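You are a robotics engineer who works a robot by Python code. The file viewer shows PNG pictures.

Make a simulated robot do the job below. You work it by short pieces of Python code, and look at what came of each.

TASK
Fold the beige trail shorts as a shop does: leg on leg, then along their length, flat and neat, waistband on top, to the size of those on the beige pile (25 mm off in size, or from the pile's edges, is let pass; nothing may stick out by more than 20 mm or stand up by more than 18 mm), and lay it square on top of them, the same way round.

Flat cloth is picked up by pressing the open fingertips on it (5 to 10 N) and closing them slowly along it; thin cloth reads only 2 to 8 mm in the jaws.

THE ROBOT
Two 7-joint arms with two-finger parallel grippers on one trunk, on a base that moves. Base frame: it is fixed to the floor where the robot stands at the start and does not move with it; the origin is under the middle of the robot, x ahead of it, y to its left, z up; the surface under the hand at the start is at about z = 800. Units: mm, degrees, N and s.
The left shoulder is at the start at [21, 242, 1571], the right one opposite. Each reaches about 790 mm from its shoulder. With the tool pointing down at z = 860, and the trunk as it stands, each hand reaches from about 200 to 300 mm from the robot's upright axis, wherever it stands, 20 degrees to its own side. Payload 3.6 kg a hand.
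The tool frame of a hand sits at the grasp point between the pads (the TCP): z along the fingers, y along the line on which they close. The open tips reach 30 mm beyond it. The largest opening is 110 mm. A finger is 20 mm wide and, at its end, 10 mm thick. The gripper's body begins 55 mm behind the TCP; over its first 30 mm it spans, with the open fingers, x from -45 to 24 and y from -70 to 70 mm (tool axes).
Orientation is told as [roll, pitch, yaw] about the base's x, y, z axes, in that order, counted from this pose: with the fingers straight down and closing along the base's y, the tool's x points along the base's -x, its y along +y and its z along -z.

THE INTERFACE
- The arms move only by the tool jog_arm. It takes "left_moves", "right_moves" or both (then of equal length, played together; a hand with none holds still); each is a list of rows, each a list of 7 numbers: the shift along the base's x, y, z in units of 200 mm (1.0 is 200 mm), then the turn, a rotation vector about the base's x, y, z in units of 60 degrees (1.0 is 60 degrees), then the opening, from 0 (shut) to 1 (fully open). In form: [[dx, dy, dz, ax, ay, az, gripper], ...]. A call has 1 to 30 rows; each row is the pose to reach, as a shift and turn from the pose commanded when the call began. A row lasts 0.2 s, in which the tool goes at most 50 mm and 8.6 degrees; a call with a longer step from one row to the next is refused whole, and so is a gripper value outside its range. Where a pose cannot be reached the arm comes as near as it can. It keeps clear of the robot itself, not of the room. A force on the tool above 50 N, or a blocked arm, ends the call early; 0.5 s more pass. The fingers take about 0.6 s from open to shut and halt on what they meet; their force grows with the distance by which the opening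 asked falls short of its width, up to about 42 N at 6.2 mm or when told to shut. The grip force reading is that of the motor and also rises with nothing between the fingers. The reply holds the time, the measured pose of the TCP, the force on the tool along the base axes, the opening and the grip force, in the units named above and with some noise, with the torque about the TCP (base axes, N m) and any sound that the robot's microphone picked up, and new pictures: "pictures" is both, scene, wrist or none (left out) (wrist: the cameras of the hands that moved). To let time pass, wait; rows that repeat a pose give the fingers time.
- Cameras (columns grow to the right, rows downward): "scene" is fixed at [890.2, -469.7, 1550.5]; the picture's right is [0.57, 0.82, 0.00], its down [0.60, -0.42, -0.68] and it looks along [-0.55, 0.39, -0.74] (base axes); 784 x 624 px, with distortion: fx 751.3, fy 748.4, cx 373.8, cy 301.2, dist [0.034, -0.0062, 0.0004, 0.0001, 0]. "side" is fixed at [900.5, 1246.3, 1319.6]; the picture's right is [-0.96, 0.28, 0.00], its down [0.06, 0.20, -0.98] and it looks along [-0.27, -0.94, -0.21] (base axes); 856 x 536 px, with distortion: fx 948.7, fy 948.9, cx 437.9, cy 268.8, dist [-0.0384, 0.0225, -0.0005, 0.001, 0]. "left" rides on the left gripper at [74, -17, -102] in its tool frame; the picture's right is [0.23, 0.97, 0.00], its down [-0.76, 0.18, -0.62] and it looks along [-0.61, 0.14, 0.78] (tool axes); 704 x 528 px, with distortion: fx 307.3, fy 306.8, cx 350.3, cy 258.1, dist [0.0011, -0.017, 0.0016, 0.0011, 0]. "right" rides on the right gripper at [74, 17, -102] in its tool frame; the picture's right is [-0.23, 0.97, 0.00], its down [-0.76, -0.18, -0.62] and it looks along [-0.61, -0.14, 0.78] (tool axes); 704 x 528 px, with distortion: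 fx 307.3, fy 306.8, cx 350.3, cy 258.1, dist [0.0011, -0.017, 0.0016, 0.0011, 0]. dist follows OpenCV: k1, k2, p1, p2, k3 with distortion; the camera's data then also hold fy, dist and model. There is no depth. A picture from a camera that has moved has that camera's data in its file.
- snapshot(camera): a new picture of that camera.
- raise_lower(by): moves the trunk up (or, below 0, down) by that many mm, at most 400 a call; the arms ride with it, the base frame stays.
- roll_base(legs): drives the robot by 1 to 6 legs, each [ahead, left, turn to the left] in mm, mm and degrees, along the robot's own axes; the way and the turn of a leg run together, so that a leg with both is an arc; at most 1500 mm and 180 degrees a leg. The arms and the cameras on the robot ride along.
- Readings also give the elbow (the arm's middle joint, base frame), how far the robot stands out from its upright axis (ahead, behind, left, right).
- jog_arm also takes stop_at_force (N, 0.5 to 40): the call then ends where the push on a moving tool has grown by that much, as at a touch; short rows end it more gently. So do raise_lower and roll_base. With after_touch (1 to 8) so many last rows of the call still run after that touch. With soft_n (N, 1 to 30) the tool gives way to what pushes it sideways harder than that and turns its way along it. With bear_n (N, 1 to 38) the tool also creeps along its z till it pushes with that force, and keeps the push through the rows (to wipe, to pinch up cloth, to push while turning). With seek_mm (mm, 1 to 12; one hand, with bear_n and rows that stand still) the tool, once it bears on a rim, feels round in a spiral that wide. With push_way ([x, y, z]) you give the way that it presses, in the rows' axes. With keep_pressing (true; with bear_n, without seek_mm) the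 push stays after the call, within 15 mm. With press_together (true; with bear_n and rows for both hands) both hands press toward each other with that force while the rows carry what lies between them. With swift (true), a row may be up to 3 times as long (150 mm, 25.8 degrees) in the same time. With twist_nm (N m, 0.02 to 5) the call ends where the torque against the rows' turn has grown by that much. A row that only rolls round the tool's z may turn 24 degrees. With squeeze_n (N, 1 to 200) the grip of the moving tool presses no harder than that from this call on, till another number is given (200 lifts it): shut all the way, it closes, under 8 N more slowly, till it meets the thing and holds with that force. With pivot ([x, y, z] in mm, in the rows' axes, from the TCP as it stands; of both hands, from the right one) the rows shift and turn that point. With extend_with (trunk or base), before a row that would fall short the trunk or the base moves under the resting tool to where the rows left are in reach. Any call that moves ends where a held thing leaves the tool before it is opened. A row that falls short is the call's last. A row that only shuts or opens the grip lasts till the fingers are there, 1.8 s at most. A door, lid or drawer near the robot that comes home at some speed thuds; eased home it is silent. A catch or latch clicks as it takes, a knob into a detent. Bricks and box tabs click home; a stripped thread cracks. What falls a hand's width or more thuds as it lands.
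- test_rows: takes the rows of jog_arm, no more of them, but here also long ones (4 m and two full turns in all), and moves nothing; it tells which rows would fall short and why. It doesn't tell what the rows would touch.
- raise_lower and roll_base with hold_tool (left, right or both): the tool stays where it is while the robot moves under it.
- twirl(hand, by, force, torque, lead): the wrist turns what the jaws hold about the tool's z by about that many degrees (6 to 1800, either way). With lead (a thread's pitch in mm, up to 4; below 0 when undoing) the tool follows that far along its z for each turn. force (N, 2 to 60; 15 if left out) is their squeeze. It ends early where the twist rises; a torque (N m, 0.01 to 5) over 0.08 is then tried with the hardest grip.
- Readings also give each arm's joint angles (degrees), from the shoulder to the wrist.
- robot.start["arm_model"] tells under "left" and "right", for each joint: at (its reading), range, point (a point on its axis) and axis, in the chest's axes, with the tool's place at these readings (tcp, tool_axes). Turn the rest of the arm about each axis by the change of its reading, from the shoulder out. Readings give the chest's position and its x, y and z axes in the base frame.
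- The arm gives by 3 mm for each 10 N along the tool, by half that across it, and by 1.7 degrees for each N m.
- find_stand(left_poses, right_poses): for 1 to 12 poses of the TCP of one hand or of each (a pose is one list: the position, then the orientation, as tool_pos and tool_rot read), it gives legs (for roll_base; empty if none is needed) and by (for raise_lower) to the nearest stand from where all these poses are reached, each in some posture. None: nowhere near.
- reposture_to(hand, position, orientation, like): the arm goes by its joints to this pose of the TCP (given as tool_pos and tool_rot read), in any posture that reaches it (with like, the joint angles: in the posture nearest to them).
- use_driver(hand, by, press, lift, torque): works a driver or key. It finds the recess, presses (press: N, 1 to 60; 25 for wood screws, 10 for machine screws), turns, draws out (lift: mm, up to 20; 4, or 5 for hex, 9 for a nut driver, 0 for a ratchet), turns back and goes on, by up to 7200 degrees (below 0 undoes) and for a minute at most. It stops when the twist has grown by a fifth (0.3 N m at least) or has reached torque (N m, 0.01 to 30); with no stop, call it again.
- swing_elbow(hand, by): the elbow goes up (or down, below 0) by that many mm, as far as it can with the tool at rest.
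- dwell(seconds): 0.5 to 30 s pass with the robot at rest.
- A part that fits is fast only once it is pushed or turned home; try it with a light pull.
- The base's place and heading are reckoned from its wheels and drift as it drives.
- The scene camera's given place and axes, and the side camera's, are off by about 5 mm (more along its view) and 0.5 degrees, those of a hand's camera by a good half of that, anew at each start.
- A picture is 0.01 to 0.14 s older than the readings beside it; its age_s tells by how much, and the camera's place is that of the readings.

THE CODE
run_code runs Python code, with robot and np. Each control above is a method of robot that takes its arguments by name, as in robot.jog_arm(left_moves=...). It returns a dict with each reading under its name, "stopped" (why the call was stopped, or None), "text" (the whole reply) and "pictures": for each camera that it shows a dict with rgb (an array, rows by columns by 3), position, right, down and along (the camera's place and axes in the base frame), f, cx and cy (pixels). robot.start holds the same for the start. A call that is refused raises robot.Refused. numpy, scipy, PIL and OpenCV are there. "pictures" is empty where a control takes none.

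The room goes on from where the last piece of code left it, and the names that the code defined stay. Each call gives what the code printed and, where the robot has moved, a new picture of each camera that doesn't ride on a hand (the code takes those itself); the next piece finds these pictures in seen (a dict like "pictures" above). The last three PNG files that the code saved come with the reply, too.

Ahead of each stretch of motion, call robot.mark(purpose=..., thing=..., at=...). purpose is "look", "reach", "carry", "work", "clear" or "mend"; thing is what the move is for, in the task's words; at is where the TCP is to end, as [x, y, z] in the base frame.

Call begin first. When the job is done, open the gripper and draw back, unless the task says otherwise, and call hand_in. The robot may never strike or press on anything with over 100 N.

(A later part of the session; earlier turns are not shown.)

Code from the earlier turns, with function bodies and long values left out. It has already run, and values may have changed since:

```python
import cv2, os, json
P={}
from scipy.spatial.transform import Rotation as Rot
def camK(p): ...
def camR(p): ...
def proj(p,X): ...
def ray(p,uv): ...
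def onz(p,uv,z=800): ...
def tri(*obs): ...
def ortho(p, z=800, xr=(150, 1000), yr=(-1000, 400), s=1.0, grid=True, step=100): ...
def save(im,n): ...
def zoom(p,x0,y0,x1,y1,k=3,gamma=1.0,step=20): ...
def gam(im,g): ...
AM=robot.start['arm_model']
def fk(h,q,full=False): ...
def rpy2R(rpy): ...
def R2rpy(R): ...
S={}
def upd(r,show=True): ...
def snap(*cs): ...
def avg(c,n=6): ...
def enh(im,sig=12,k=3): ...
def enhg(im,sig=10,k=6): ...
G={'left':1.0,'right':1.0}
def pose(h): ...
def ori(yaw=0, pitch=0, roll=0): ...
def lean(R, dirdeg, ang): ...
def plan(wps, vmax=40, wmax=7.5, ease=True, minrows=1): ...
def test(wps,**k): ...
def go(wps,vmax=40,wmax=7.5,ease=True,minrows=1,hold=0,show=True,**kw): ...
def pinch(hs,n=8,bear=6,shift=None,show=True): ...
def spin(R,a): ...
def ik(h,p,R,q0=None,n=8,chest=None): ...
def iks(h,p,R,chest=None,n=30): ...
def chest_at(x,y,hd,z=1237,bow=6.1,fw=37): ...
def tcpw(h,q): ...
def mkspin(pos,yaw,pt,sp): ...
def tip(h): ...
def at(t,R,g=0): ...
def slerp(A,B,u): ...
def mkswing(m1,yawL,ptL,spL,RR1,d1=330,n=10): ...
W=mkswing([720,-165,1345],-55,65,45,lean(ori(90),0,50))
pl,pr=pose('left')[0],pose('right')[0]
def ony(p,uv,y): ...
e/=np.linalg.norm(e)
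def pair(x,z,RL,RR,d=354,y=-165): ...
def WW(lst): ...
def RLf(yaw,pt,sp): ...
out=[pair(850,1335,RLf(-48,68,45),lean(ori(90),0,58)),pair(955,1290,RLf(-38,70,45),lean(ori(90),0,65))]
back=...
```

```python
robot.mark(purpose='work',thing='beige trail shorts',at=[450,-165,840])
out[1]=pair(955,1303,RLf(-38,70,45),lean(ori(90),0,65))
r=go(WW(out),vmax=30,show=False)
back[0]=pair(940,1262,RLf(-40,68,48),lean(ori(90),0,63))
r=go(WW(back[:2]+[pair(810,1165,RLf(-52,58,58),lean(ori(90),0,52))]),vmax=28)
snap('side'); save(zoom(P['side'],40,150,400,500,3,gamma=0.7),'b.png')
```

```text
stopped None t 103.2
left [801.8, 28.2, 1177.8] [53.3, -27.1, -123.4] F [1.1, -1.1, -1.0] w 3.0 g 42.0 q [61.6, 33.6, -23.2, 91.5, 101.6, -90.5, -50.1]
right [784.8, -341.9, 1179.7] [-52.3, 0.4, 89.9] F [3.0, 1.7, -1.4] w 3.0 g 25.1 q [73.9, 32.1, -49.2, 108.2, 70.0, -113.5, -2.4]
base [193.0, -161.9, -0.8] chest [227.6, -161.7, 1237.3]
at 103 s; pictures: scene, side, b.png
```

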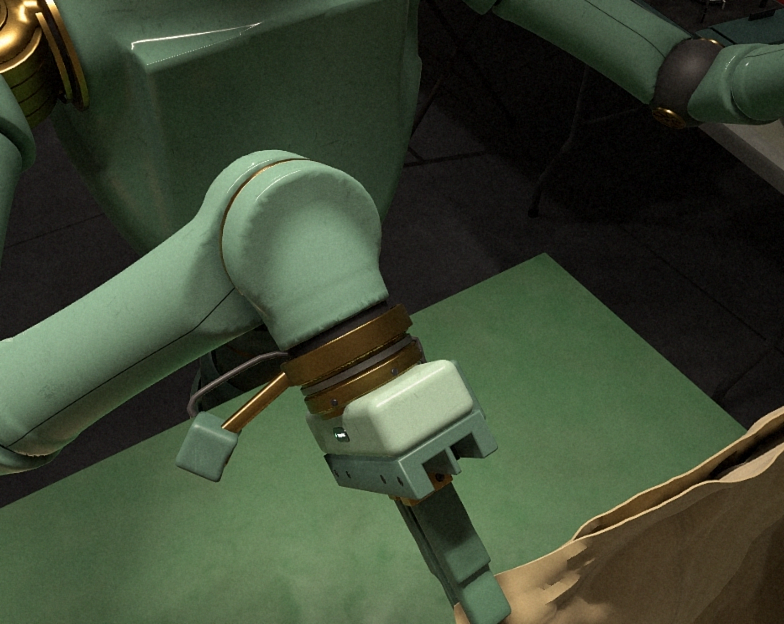

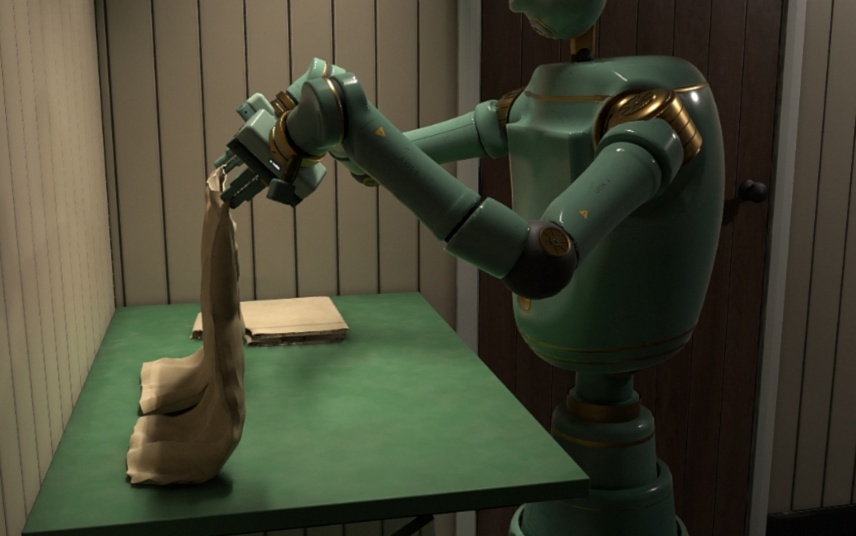

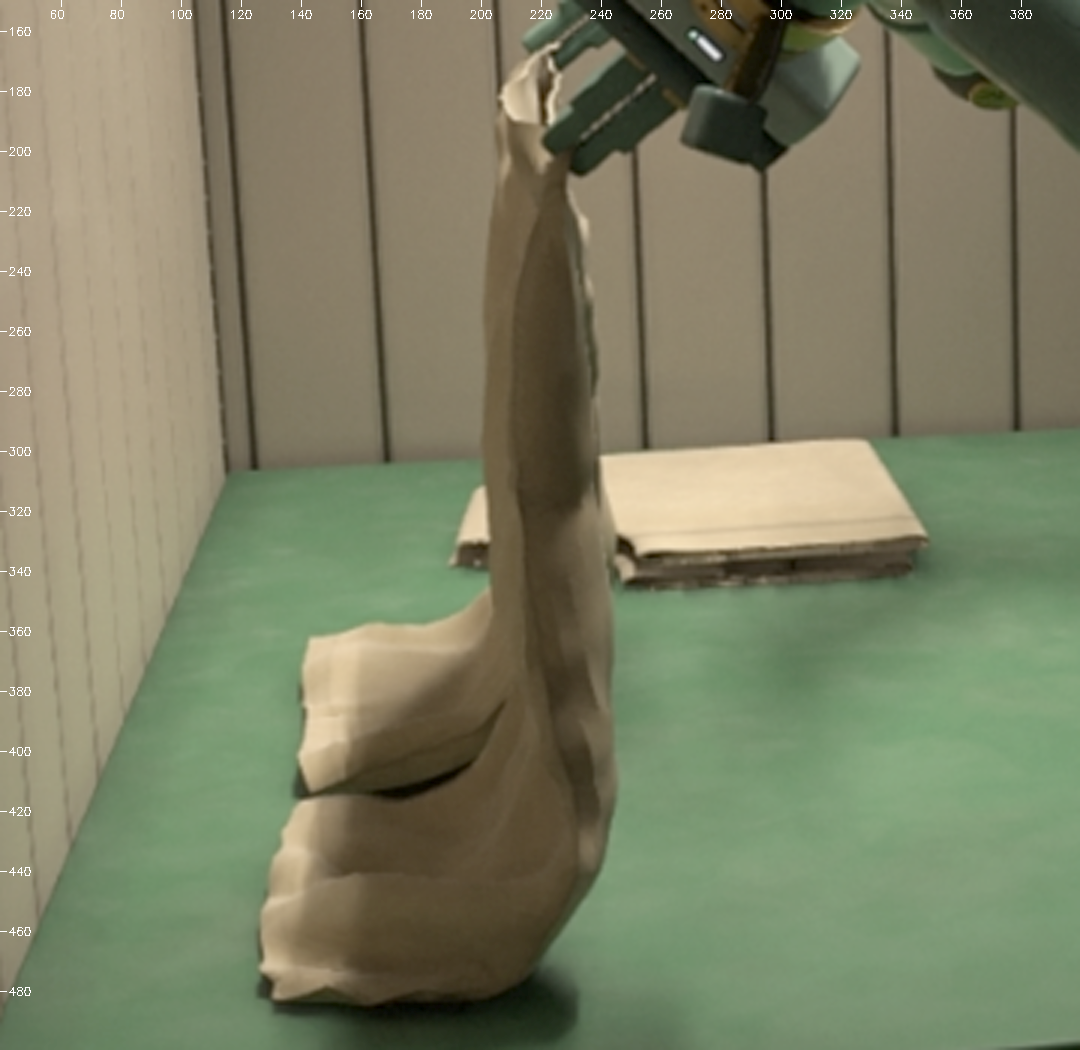

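```python
W=WW([pair(720,1095,RLf(-62,51,66),lean(ori(90),0,43)),pair(575,955,RLf(-79,38,80),lean(ori(90),0,24)),pair(480,858,RLf(-90,28,90),lean(ori(90),0,12)),pair(445,818,RLf(-90,25,90),lean(ori(90),0,8))])
if 'every row' in test(W,vmax=30)['text']:
    r=go(W,vmax=30)
    avg('side',4); avg('scene',4); avg('left',4); avg('right',4)
    save(np.hstack([P['left']['rgb'],P['right']['rgb']]),'a.png')
    save(np.hstack([ortho(P['side'],z=805,xr=(350,1050),yr=(-560,220),s=1.1),ortho(P['scene'],z=805,xr=(350,1050),yr=(-560,220),s=1.1)]),'b.png')
```

```text
19 rows: every row is in reach
stopped None t 108.4
left [450.5, 22.7, 841.6] [25.2, 0.3, 180.0] F [0.6, -0.1, 0.2] w 2.7 g 42.4 q [-6.2, 44.8, -23.2, 131.9, 80.0, -94.5, -108.6]
right [435.8, -341.5, 843.7] [-8.3, -0.3, 89.7] F [1.4, 0.9, 1.3] w 3.0 g 25.1 q [32.0, 49.8, -76.1, 138.6, 64.7, -112.3, 27.6]
base [193.0, -161.9, -0.8] chest [227.3, -161.7, 1236.4]
at 109 s; pictures: scene, side, a.png, b.png
```

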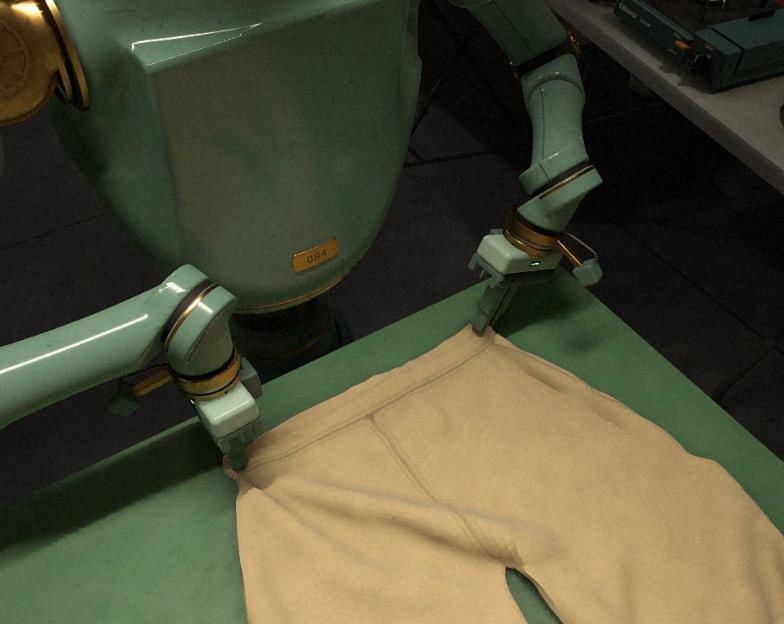

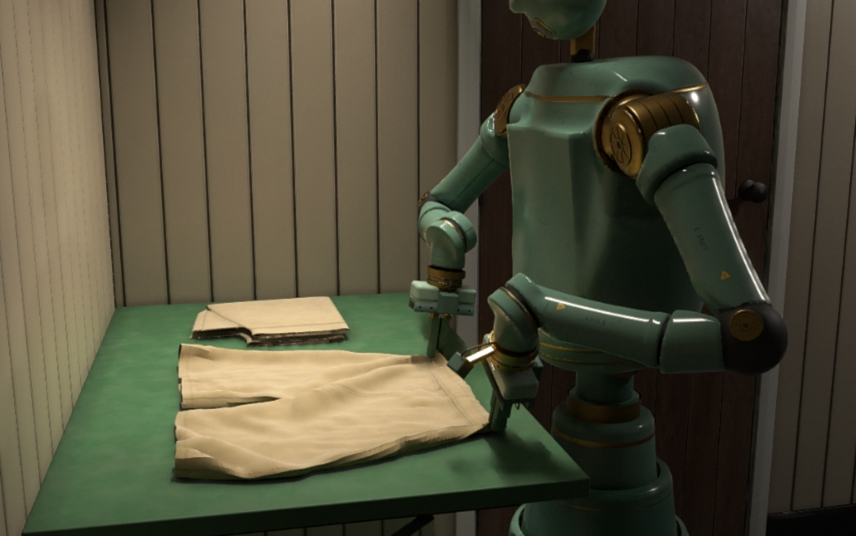

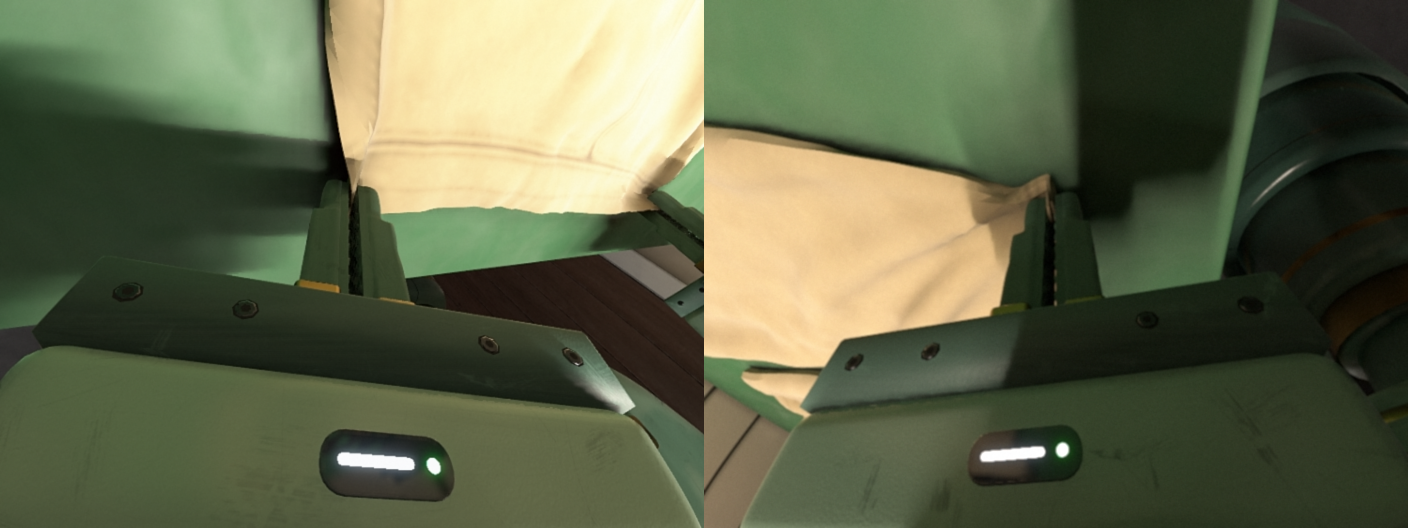

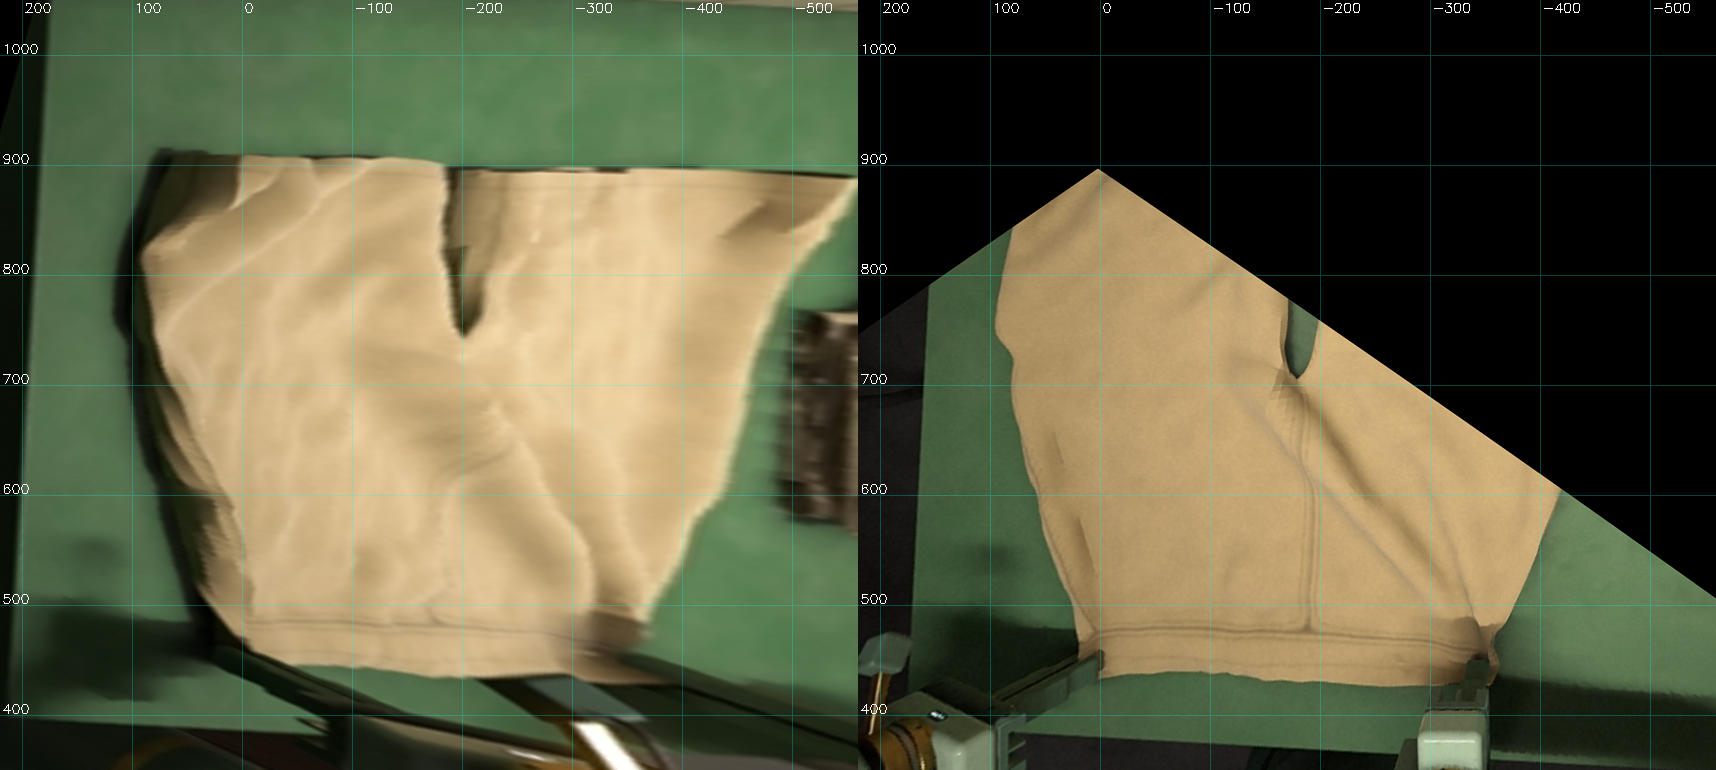

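```python
avg('side',10); P5=dict(P)
z=zoom(P['side'],160,330,520,495,4.5,gamma=0.8); save(cv2.addWeighted(z,0.75,enhg(z,14,5),0.25,0),'a.png')
z=zoom(P['scene'],200,300,784,624,2.6); save(cv2.addWeighted(z,0.7,enhg(z,14,8),0.3,0),'b.png')
```

```text
at 109 s; pictures: a.png, b.png
```

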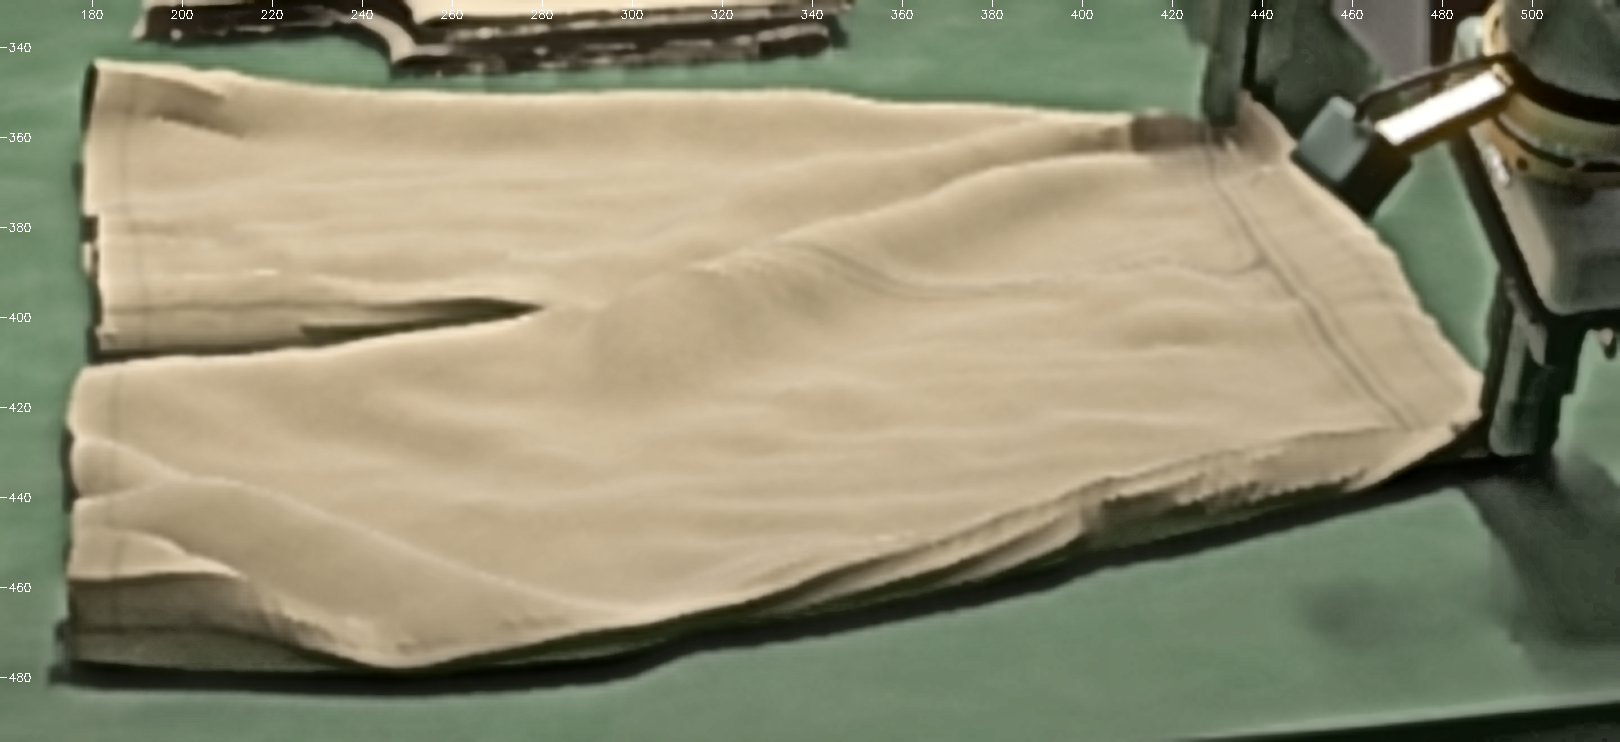

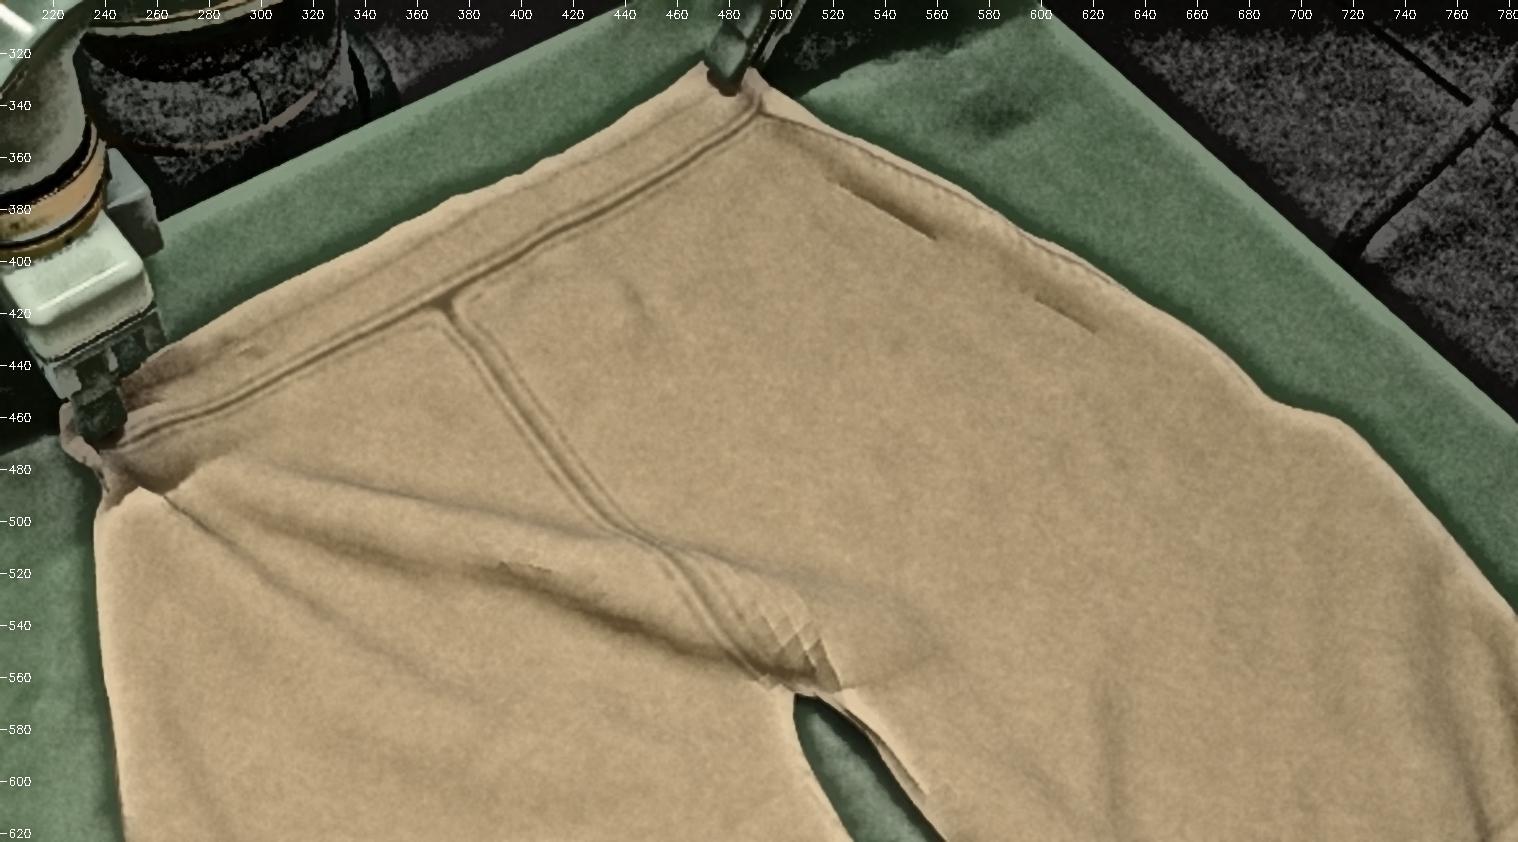

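```python
def feas(h,p,R,base):
    bx,by,bh=S['robot x, y, heading']; Q=Rot.from_euler('z',bh-base[2],degrees=True).as_matrix()
    p2=Q@(np.array(p,float)-[base[0],base[1],0])+[bx,by,0]; R2=Q@R
    r=robot.find_stand(**{h+'_poses':[list(p2)+list(R2rpy(R2))]})
    return (not r['legs']) and not r['by'] if r.get('legs') is not None else None
import time
t0=time.time()
for base in[(190,-290,-40),(165,-300,-40),(150,-280,-45),(190,-260,-35)]:
    print(base,[feas('left',[885,110,835],lean(ori(180),0,15),base),feas('left',[870,-450,835],lean(ori(180),0,15),base),feas('left',[865,-450,835],lean(ori(180),0,28),base),
      feas('right',[447,-352,835],ori(180),base),feas('right',[447,-352,835],ori(0),base),feas('right',[447,-300,950],ori(180),base),feas('right',[447,-250,1000],lean(ori(180),90,20),base)],round(time.time()-t0))
```

```text
(190, -290, -40) [False, False, False, True, False, True, True] 1
(165, -300, -40) [False, False, False, True, False, True, True] 2
(150, -280, -45) [False, False, False, False, False, False, True] 3
(190, -260, -35) [False, False, False, True, True, True, True] 4
at 109 s; pictures: scene, side
```

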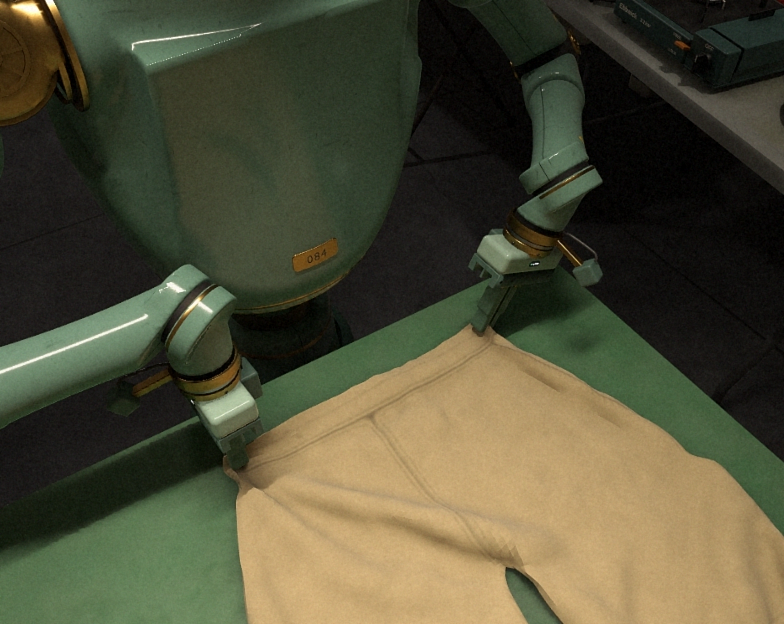

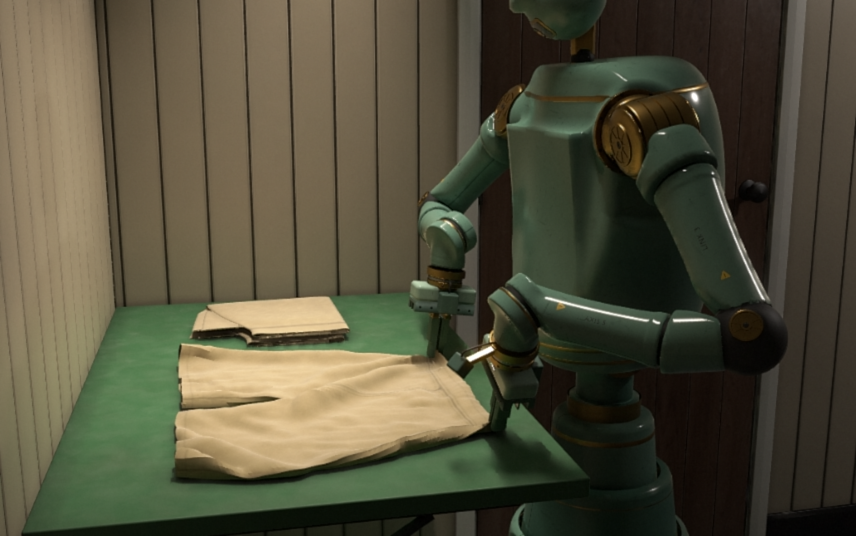

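```python
def shoulder(h,chest=None):
    c,A=(np.array(S['chest position']),np.array(S['chest axes']).T) if chest is None else chest
    return A@np.array(AM[h]['point'][1])+c
def wd(h,p,R,chest=None): return round(float(np.linalg.norm(np.array(p)-190*R[:,2]-shoulder(h,chest))))
def tp(h,p,R):
    p0,R_0=pose(h)
    return robot.test_rows(**{h+'_moves':[list((np.array(p)-p0)/200)+list(np.degrees(Rot.from_matrix(R@R_0.T).as_rotvec())/60)+[0]]})['text']
b=S['robot x, y, heading']
for x in(740,770,790,810,830,850,870):
    R=lean(ori(180),0,15); p=[x,80,835]
    print(x,wd('left',p,R),feas('left',p,R,b),ik('left',p,R),tp('left',p,R)[:150])
```

```text
740 491 False (0.0, array([  38.,   25.,  -34.,   82.,   62., -102., -122.])) every row is in reach
770 518 False (0.0, array([  44.,   22.,  -35.,   73.,   61.,  -98., -126.])) every row is in reach
790 537 False (0.0, array([  47.,   20.,  -36.,   65.,   60.,  -95., -130.])) every row is in reach
810 555 False (0.0, array([  52.,   18.,  -37.,   57.,   59.,  -91., -134.])) every row is in reach
830 574 False (0.0, array([  56.,   15.,  -38.,   47.,   58.,  -86., -139.])) every row is in reach
850 592 False (0.0, array([  63.,   11.,  -40.,   33.,   57.,  -79., -145.])) every row is in reach
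870 611 False (7.0, array([  71.,    4.,  -33.,   11.,   51.,  -69., -157.])) left hand would fall short: row 1 (row 1: the arm is stretched; short by 9.0 mm and 1.0 degrees; the last pose is in reach with the trunk moved by -10
at 109 s; pictures: scene, side
```

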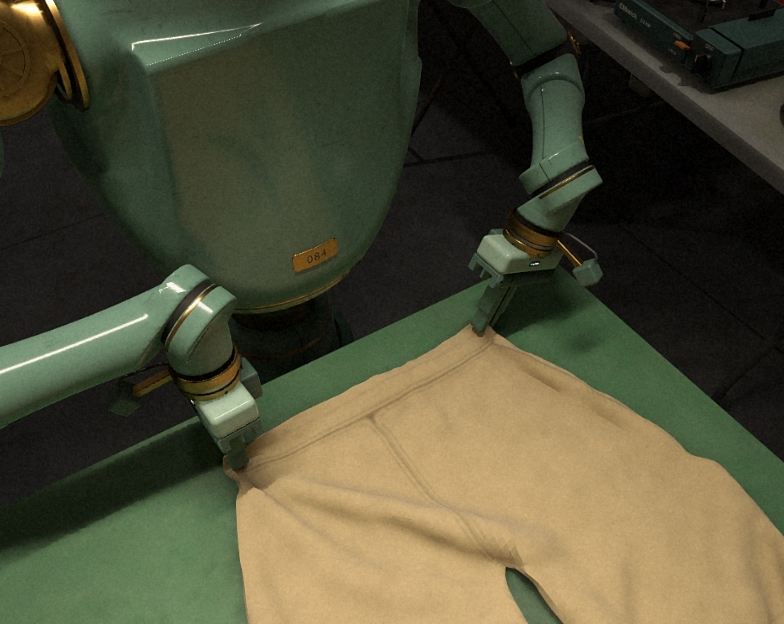

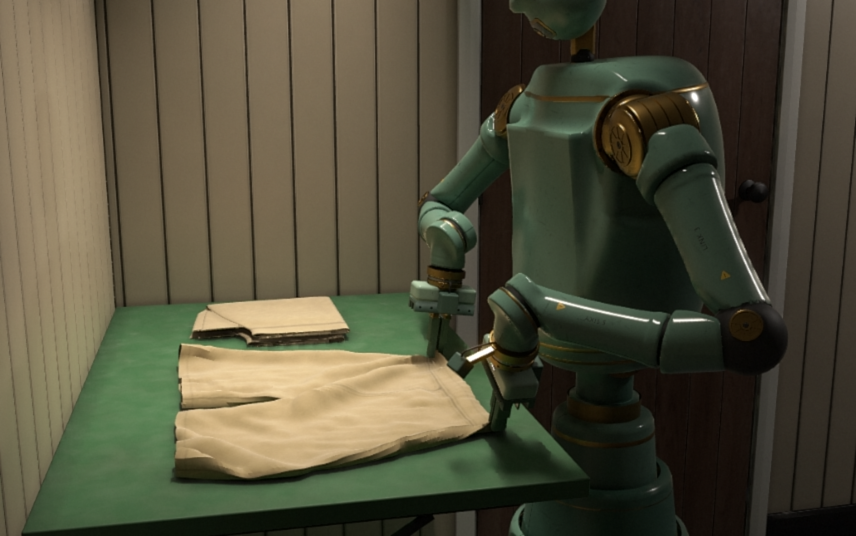

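```python
def feas2(wps,base,full=False):
    bx,by,bh=S['robot x, y, heading']; Q=Rot.from_euler('z',bh-base[2],degrees=True).as_matrix(); args={}
    for h,l in wps.items():
        p0,R_0=pose(h); rows=[]
        for w in l:
            p2=Q@(np.array(w[0],float)-[base[0],base[1],0])+[bx,by,0]; R2=Q@w[1]
            rows.append(list((p2-p0)/200)+list(np.degrees(Rot.from_matrix(R2@R_0.T).as_rotvec())/60)+[0.3])
        args[h+'_moves']=rows
    t=robot.test_rows(**args)['text']; return t if full else t[:170]
for base in[(190,-290,-40),(190,-290,-32),(190,-320,-30),(175,-300,-40)]:
    c=chest_at(*base); print(base)
    L=[([700,0,1000],ori(-150)),([885,110,835],lean(ori(180),0,15)),([850,-200,950],lean(ori(180),0,15)),([872,-450,835],lean(ori(180),0,22))]
    print([wd('left',*w,chest=c) for w in L],feas2({'left':L},base))
    Rr=[([447,-420,950],ori(120)),([447,-400,930],ori(170)),([447,-352,835],ori(180)),([447,-330,900],ori(180)),([447,-290,980],ori(180))]
    print([ik('right',*w,chest=c)[1] for w in Rr[2:]],feas2({'right':Rr},base))
```

```text
(190, -290, -40)
[345, 557, 429, 562] every row is in reach
[array([  46.,   -8.,  -89.,   94.,   83., -123.,  -81.]), array([  48.,  -13.,  -85.,   99.,   98., -141.,  -64.]), array([  60.,  -23.,  -84.,   99.,  118., -148.,  -47.])] every row is in reach
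(190, -290, -32)
[356, 564, 455, 593] every row is in reach
[array([  46.,   -1.,  -88.,   99.,   84., -124.,  -74.]), array([  50.,   -7.,  -84.,  104.,  100., -140.,  -57.]), array([  63.,  -16.,  -84.,  104.,  119., -145.,  -41.])] every row is in reach
(190, -320, -30)
[370, 579, 457, 584] every row is in reach
[array([  45.,   -5.,  -89.,   97.,   83., -124.,  -70.]), array([  49.,  -10.,  -85.,  101.,   99., -140.,  -54.]), array([  62.,  -20.,  -84.,  100.,  118., -145.,  -39.])] every row is in reach
(175, -300, -40)
[362, 573, 442, 567] every row is in reach
[array([  46.,  -11.,  -89.,   89.,   82., -122.,  -83.]), array([  47.,  -16.,  -84.,   94.,   96., -140.,  -67.]), array([  72.,  -23.,  -90.,   96.,  113., -125.,  -59.])] right hand would fall short: row 5 (row 5: joint 2 at its end (1 is at the shoulder); short by 10.0 mm and 0.0 degrees; the last pose is in reach with the trunk moved by
at 109 s; pictures: scene, side
```

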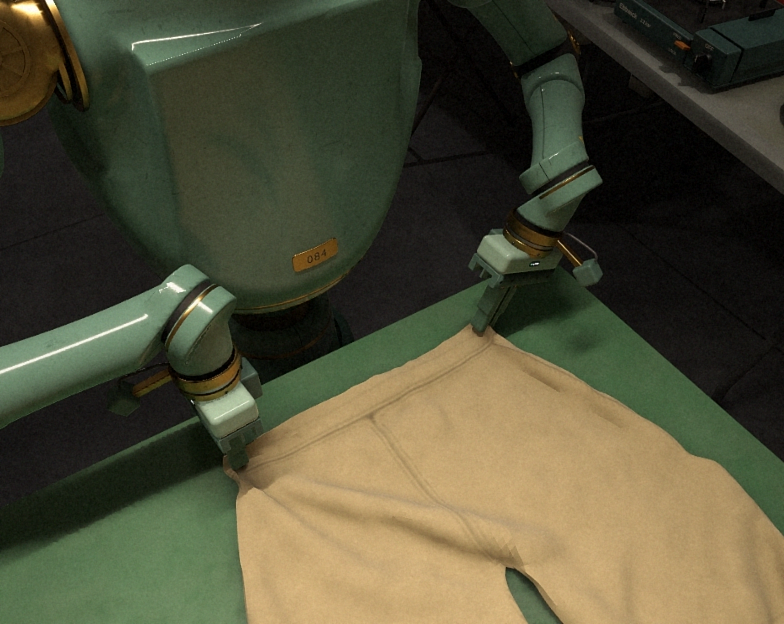

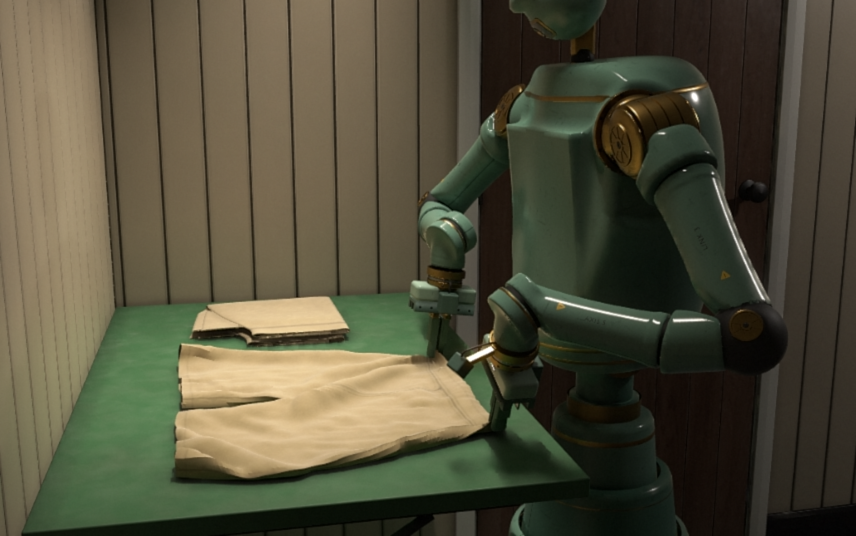

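```python
def drive(x,y,hd,**kw):
    bx,by,bh=S['robot x, y, heading']; d=Rot.from_euler('z',-bh,degrees=True).apply([x-bx,y-by,0])
    legs=[]
    if np.hypot(d[0],d[1])>3: legs.append([float(d[0]),float(d[1]),0])
    if abs(hd-bh)>1: legs.append([0,0,float(hd-bh)])
    return upd(robot.roll_base(legs=legs,**kw))
def grip(gs,n=1):
    r=robot.jog_arm(**{h+'_moves':[[0,0,0,0,0,0,g]]*n for h,g in gs.items()},pictures='none'); G.update(gs); return upd(r,False)
robot.mark(purpose='clear',thing='beige trail shorts',at=[520,170,1000])
pl,Rl=pose('left'); pr,Rr=pose('right')
W={'left':[(pl-50*Rl[:,2]+[0,5,0],Rl,0.3),([520,170,1000],ori(-150),0.45)],'right':[(pr-50*Rr[:,2]+[-4,0,0],Rr,0.3),([490,-350,960],ori(125),0.45)]}
if 'every row' in test(W)['text']:
    grip({'left':0.2,'right':0.2})
    r=go(W,vmax=35)
    robot.mark(purpose='reach',thing='beige trail shorts',at=[870,50,1040])
    r=drive(190,-290,-38)
    W={'left':[([870,30,1060],lean(ori(180),0,15),0.45)]}
    if 'every row' in test(W)['text']:
        r=go(W)
        avg('left',5); avg('side',5); avg('scene',5); P6=dict(P)
        save(cv2.resize(P['left']['rgb'][:350],None,fx=2,fy=2),'a.png')
        save(np.hstack([enh(ortho(P['left'],z=808,xr=(350,1050),yr=(-560,220),s=1.1),k=2),ortho(P['scene'],z=808,xr=(350,1050),yr=(-560,220),s=1.1)]),'b.png')
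```

```text
9 rows: right hand would fall short: row 2, 3, 4, 5, 6, 7 (row 2: joint 4 at its end (1 is at the shoulder); short by 10.0 mm and 0.0 degrees; another posture of the arm reaches the last pose; with extend_with the robot looks for a place from which the rows are in reach)
at 109 s; pictures: scene, side
```

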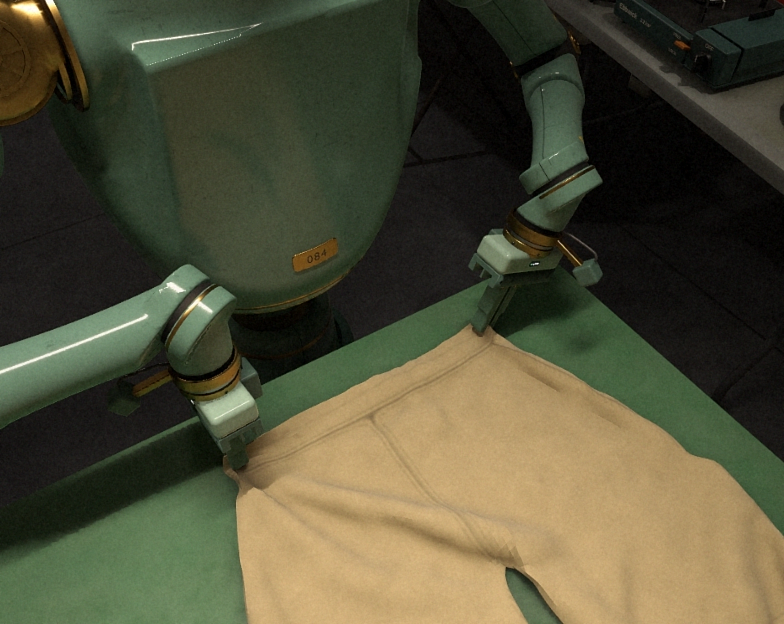

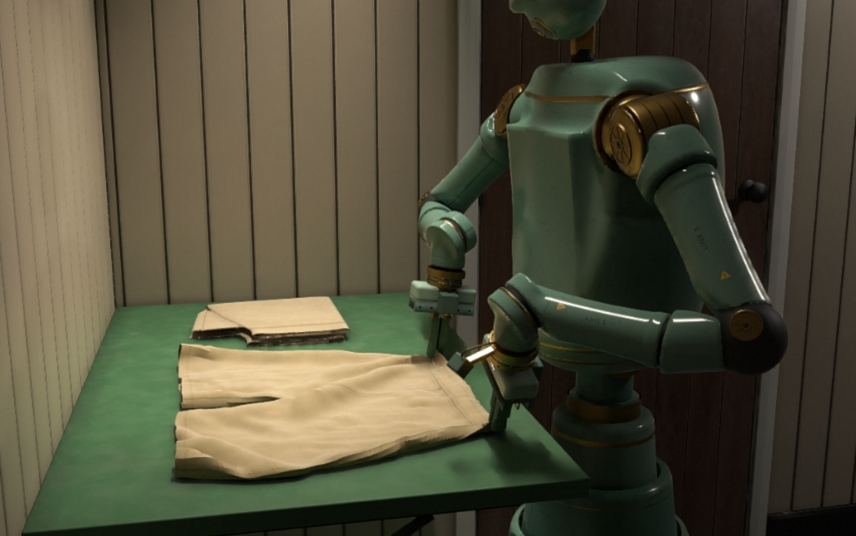

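```python
W={'left':[(pl-40*Rl[:,2]+[0,5,0],Rl,0.3),([520,170,1000],ori(-150),0.45)],'right':[([441,-342,878],lean(ori(90),180,3),0.3),([540,-280,930],ori(135),0.45)]}
if 'every row' in test(W,vmax=30)['text']:
    robot.mark(purpose='clear',thing='beige trail shorts',at=[520,170,1000])
    grip({'left':0.2,'right':0.2})
    r=go(W,vmax=30)
    robot.mark(purpose='reach',thing='beige trail shorts',at=[870,30,1060])
    r=drive(190,-290,-38)
    W={'left':[([870,30,1060],lean(ori(180),0,15),0.45)]}
    if 'every row' in test(W)['text']:
        r=go(W)
        avg('left',5); avg('side',5); avg('scene',5); P6=dict(P)
        save(cv2.resize(P['left']['rgb'][:350],None,fx=2,fy=2),'a.png')
        save(np.hstack([enh(ortho(P['left'],z=808,xr=(350,1050),yr=(-560,220),s=1.1),k=2),ortho(P['scene'],z=808,xr=(350,1050),yr=(-560,220),s=1.1)]),'b.png')
```

```text
10 rows: every row is in reach
stopped None t 112.3
left [519.4, 170.8, 999.8] [0.1, 0.0, -150.3] F [-0.1, 0.1, -0.2] w 48.9 g 0.1 q [28.9, 73.1, -25.9, 134.1, 119.9, -123.0, -56.9]
right [539.8, -279.6, 930.5] [0.0, 0.1, 135.1] F [0.0, -0.2, 0.2] w 48.0 g 0.1 q [56.4, 32.9, -69.7, 122.5, 107.5, -130.7, -8.4]
base [193.0, -161.9, -0.8] chest [227.0, -161.8, 1237.2]
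stopped None t 115.5
left [650.5, -228.5, 999.9] [0.1, 0.0, 172.1] F [0.3, 0.4, 0.0] w 48.9 g 0.1 q [29.1, 73.0, -26.0, 134.1, 120.0, -123.2, -56.8]
right [392.3, -597.5, 930.6] [-0.1, 0.2, 97.5] F [0.1, 0.0, 0.2] w 48.0 g 0.1 q [56.4, 32.9, -69.7, 122.6, 107.4, -130.7, -8.3]
base [185.4, -288.2, -38.3] chest [215.8, -313.3, 1237.2]
11 rows: every row is in reach
stopped None t 118.2
left [869.2, 29.8, 1060.0] [-0.1, 15.1, -179.9] F [0.0, -0.2, 0.2] w 48.9 g 0.0 q [32.3, 109.1, -45.5, 88.9, 120.6, -69.8, -134.9]
right [392.0, -597.8, 930.6] [-0.1, 0.2, 97.5] F [0.0, -0.2, 0.1] w 48.0 g 0.1 q [56.4, 33.0, -69.7, 122.6, 107.4, -130.7, -8.3]
base [185.4, -288.2, -38.3] chest [215.4, -313.7, 1237.2]
at 118 s; pictures: scene, side, a.png, b.png
```

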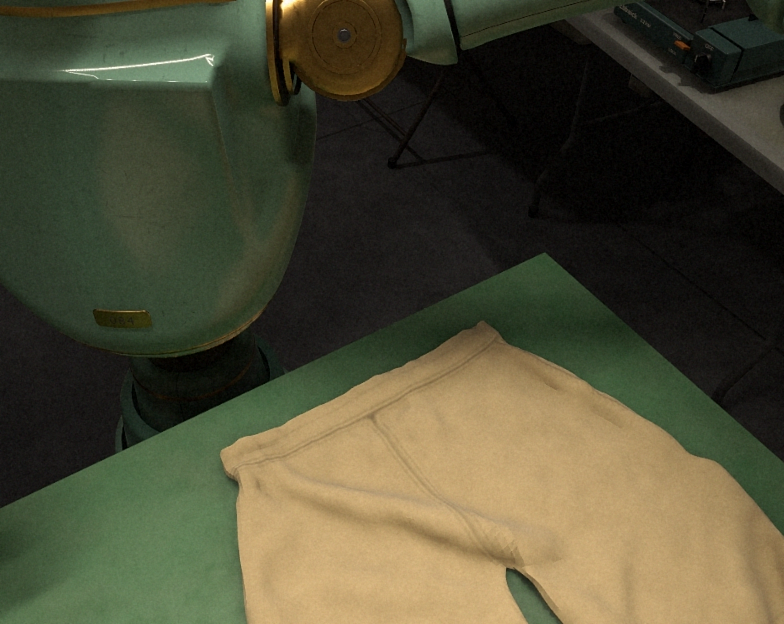

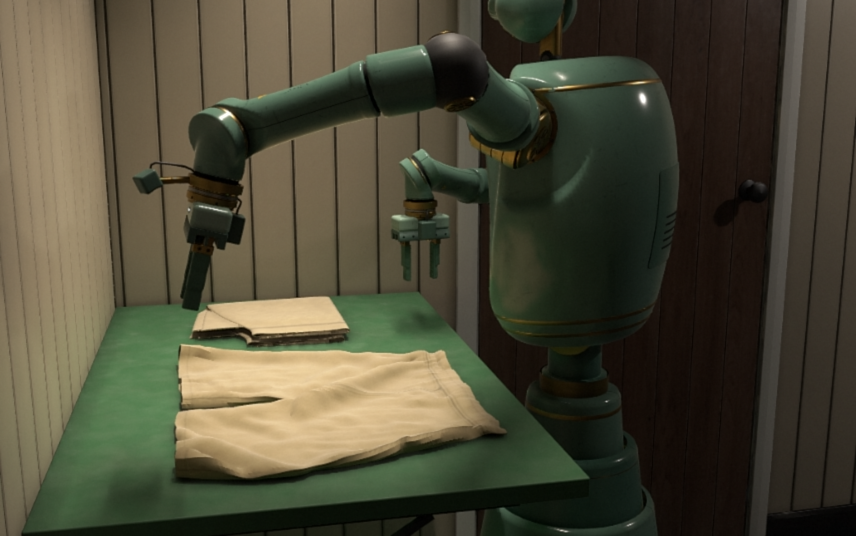

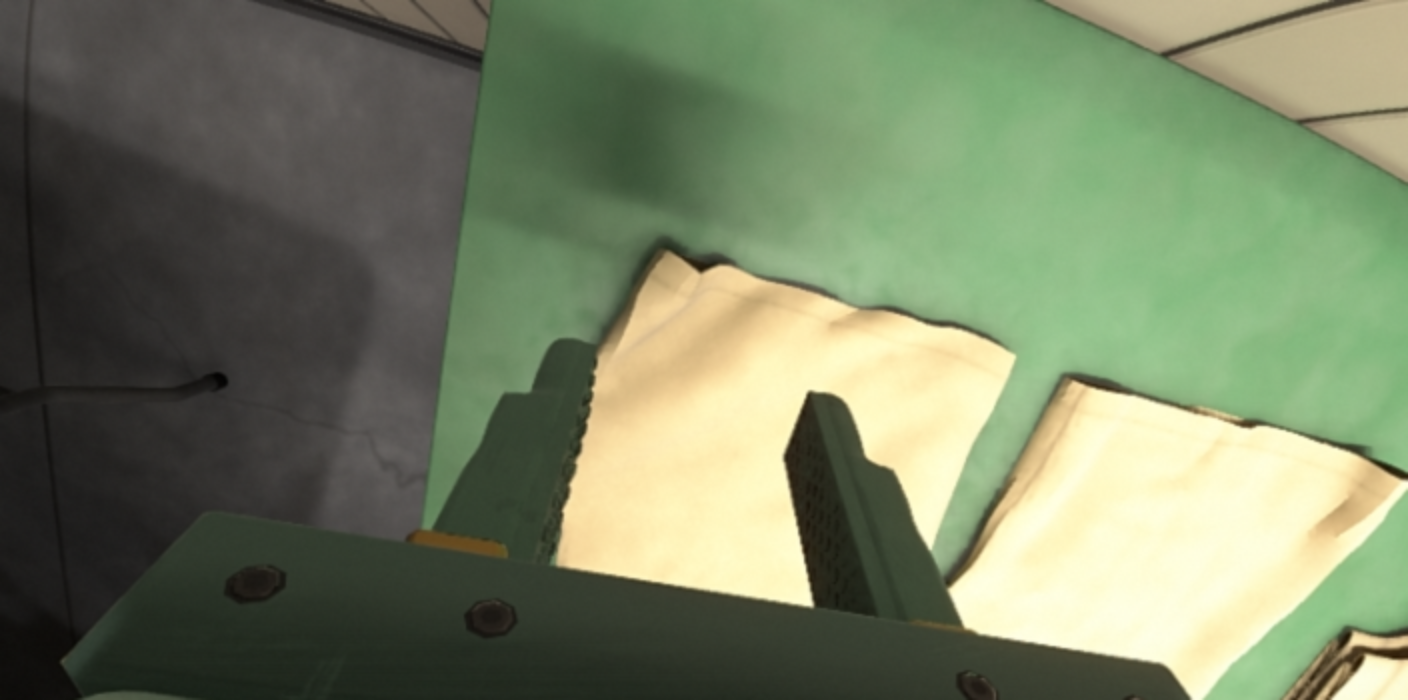

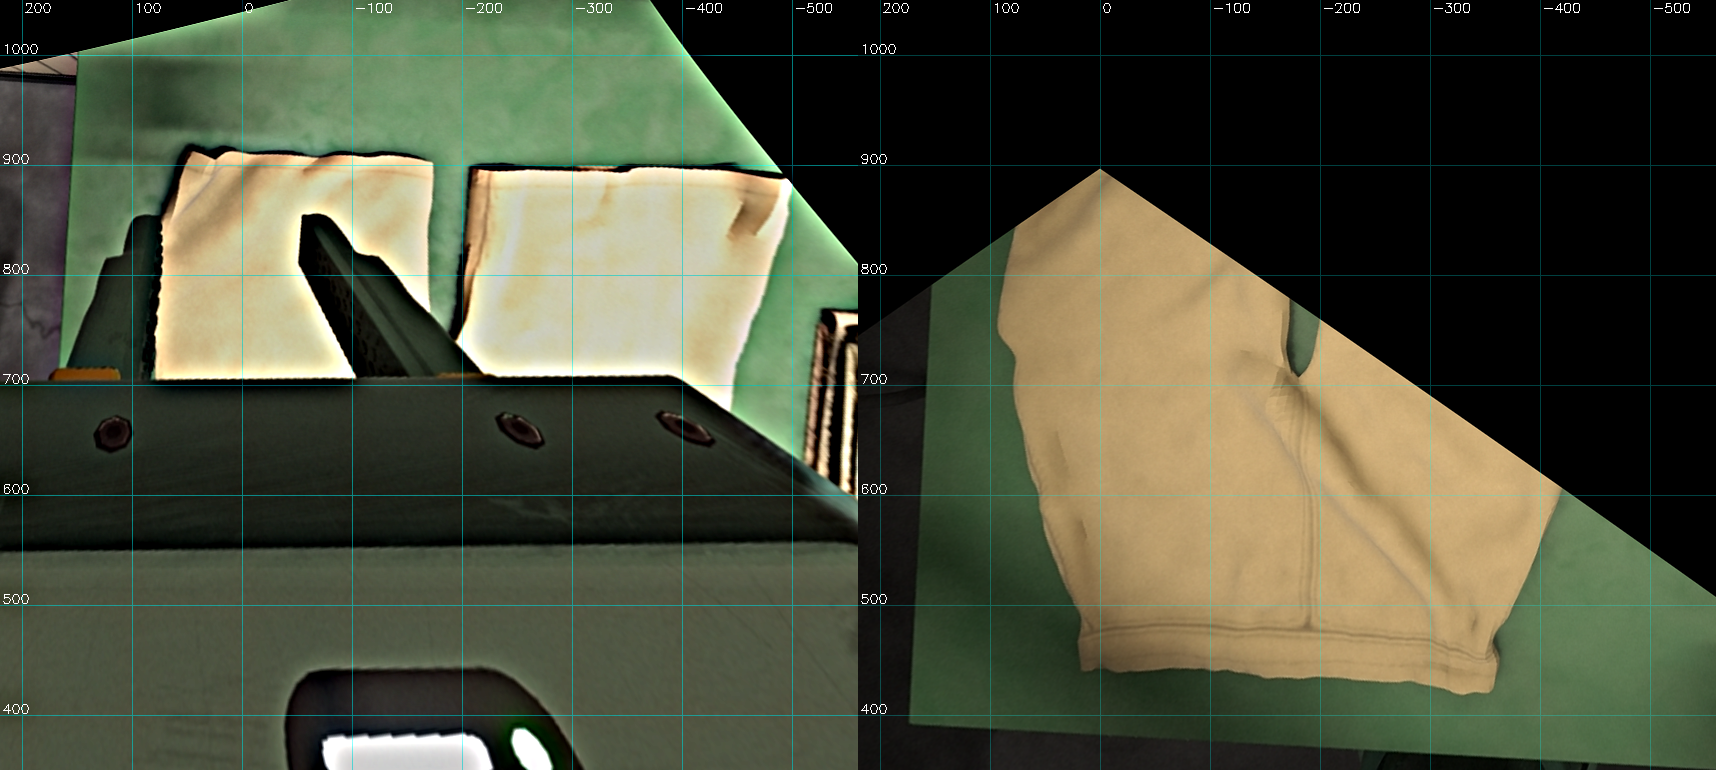

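```python
Rl=lean(ori(180),0,15)
def tipat(t,R,g): return (np.array(t,float)-30*R[:,2],R,g)
def tip30(h): p,R=pose(h); return p+30*R[:,2]
robot.mark(purpose='reach',thing='beige trail shorts',at=[877,50,835])
r=go({'left':[tipat([882,50,880],Rl,0.48),tipat([884,50,822],Rl,0.48)]},vmax=35,show=False)
snap('left'); save(zoom(P['left'],200,60,520,320,3),'a.png')
r=go({'left':[tipat([884,50,797],Rl,0.48)]},vmax=5,ease=False,stop_at_force=4)
print(tip30('left'))
snap('left'); save(zoom(P['left'],200,60,520,320,3),'b.png')
```

```text
stopped stopped in row 5 (left hand): the force on the tool changed by as much as was asked; the commanded pose now lies on the row's line, as far along as the tool got t 121.8
left [876.3, 49.9, 834.3] [0.1, 15.0, 179.7] F [0.8, 0.2, 1.6] w 51.9 g 0.0 q [26.8, 84.7, -59.7, 68.0, 106.3, -44.1, -148.4]
right [392.1, -597.7, 930.6] [-0.1, 0.2, 97.5] F [0.1, -0.1, 0.2] w 48.0 g 0.0 q [56.4, 32.9, -69.7, 122.6, 107.4, -130.7, -8.3]
base [185.4, -288.2, -38.3] chest [215.5, -313.6, 1237.1]
[884.1  49.8 805.3]
at 122 s; pictures: scene, side, a.png, b.png
```

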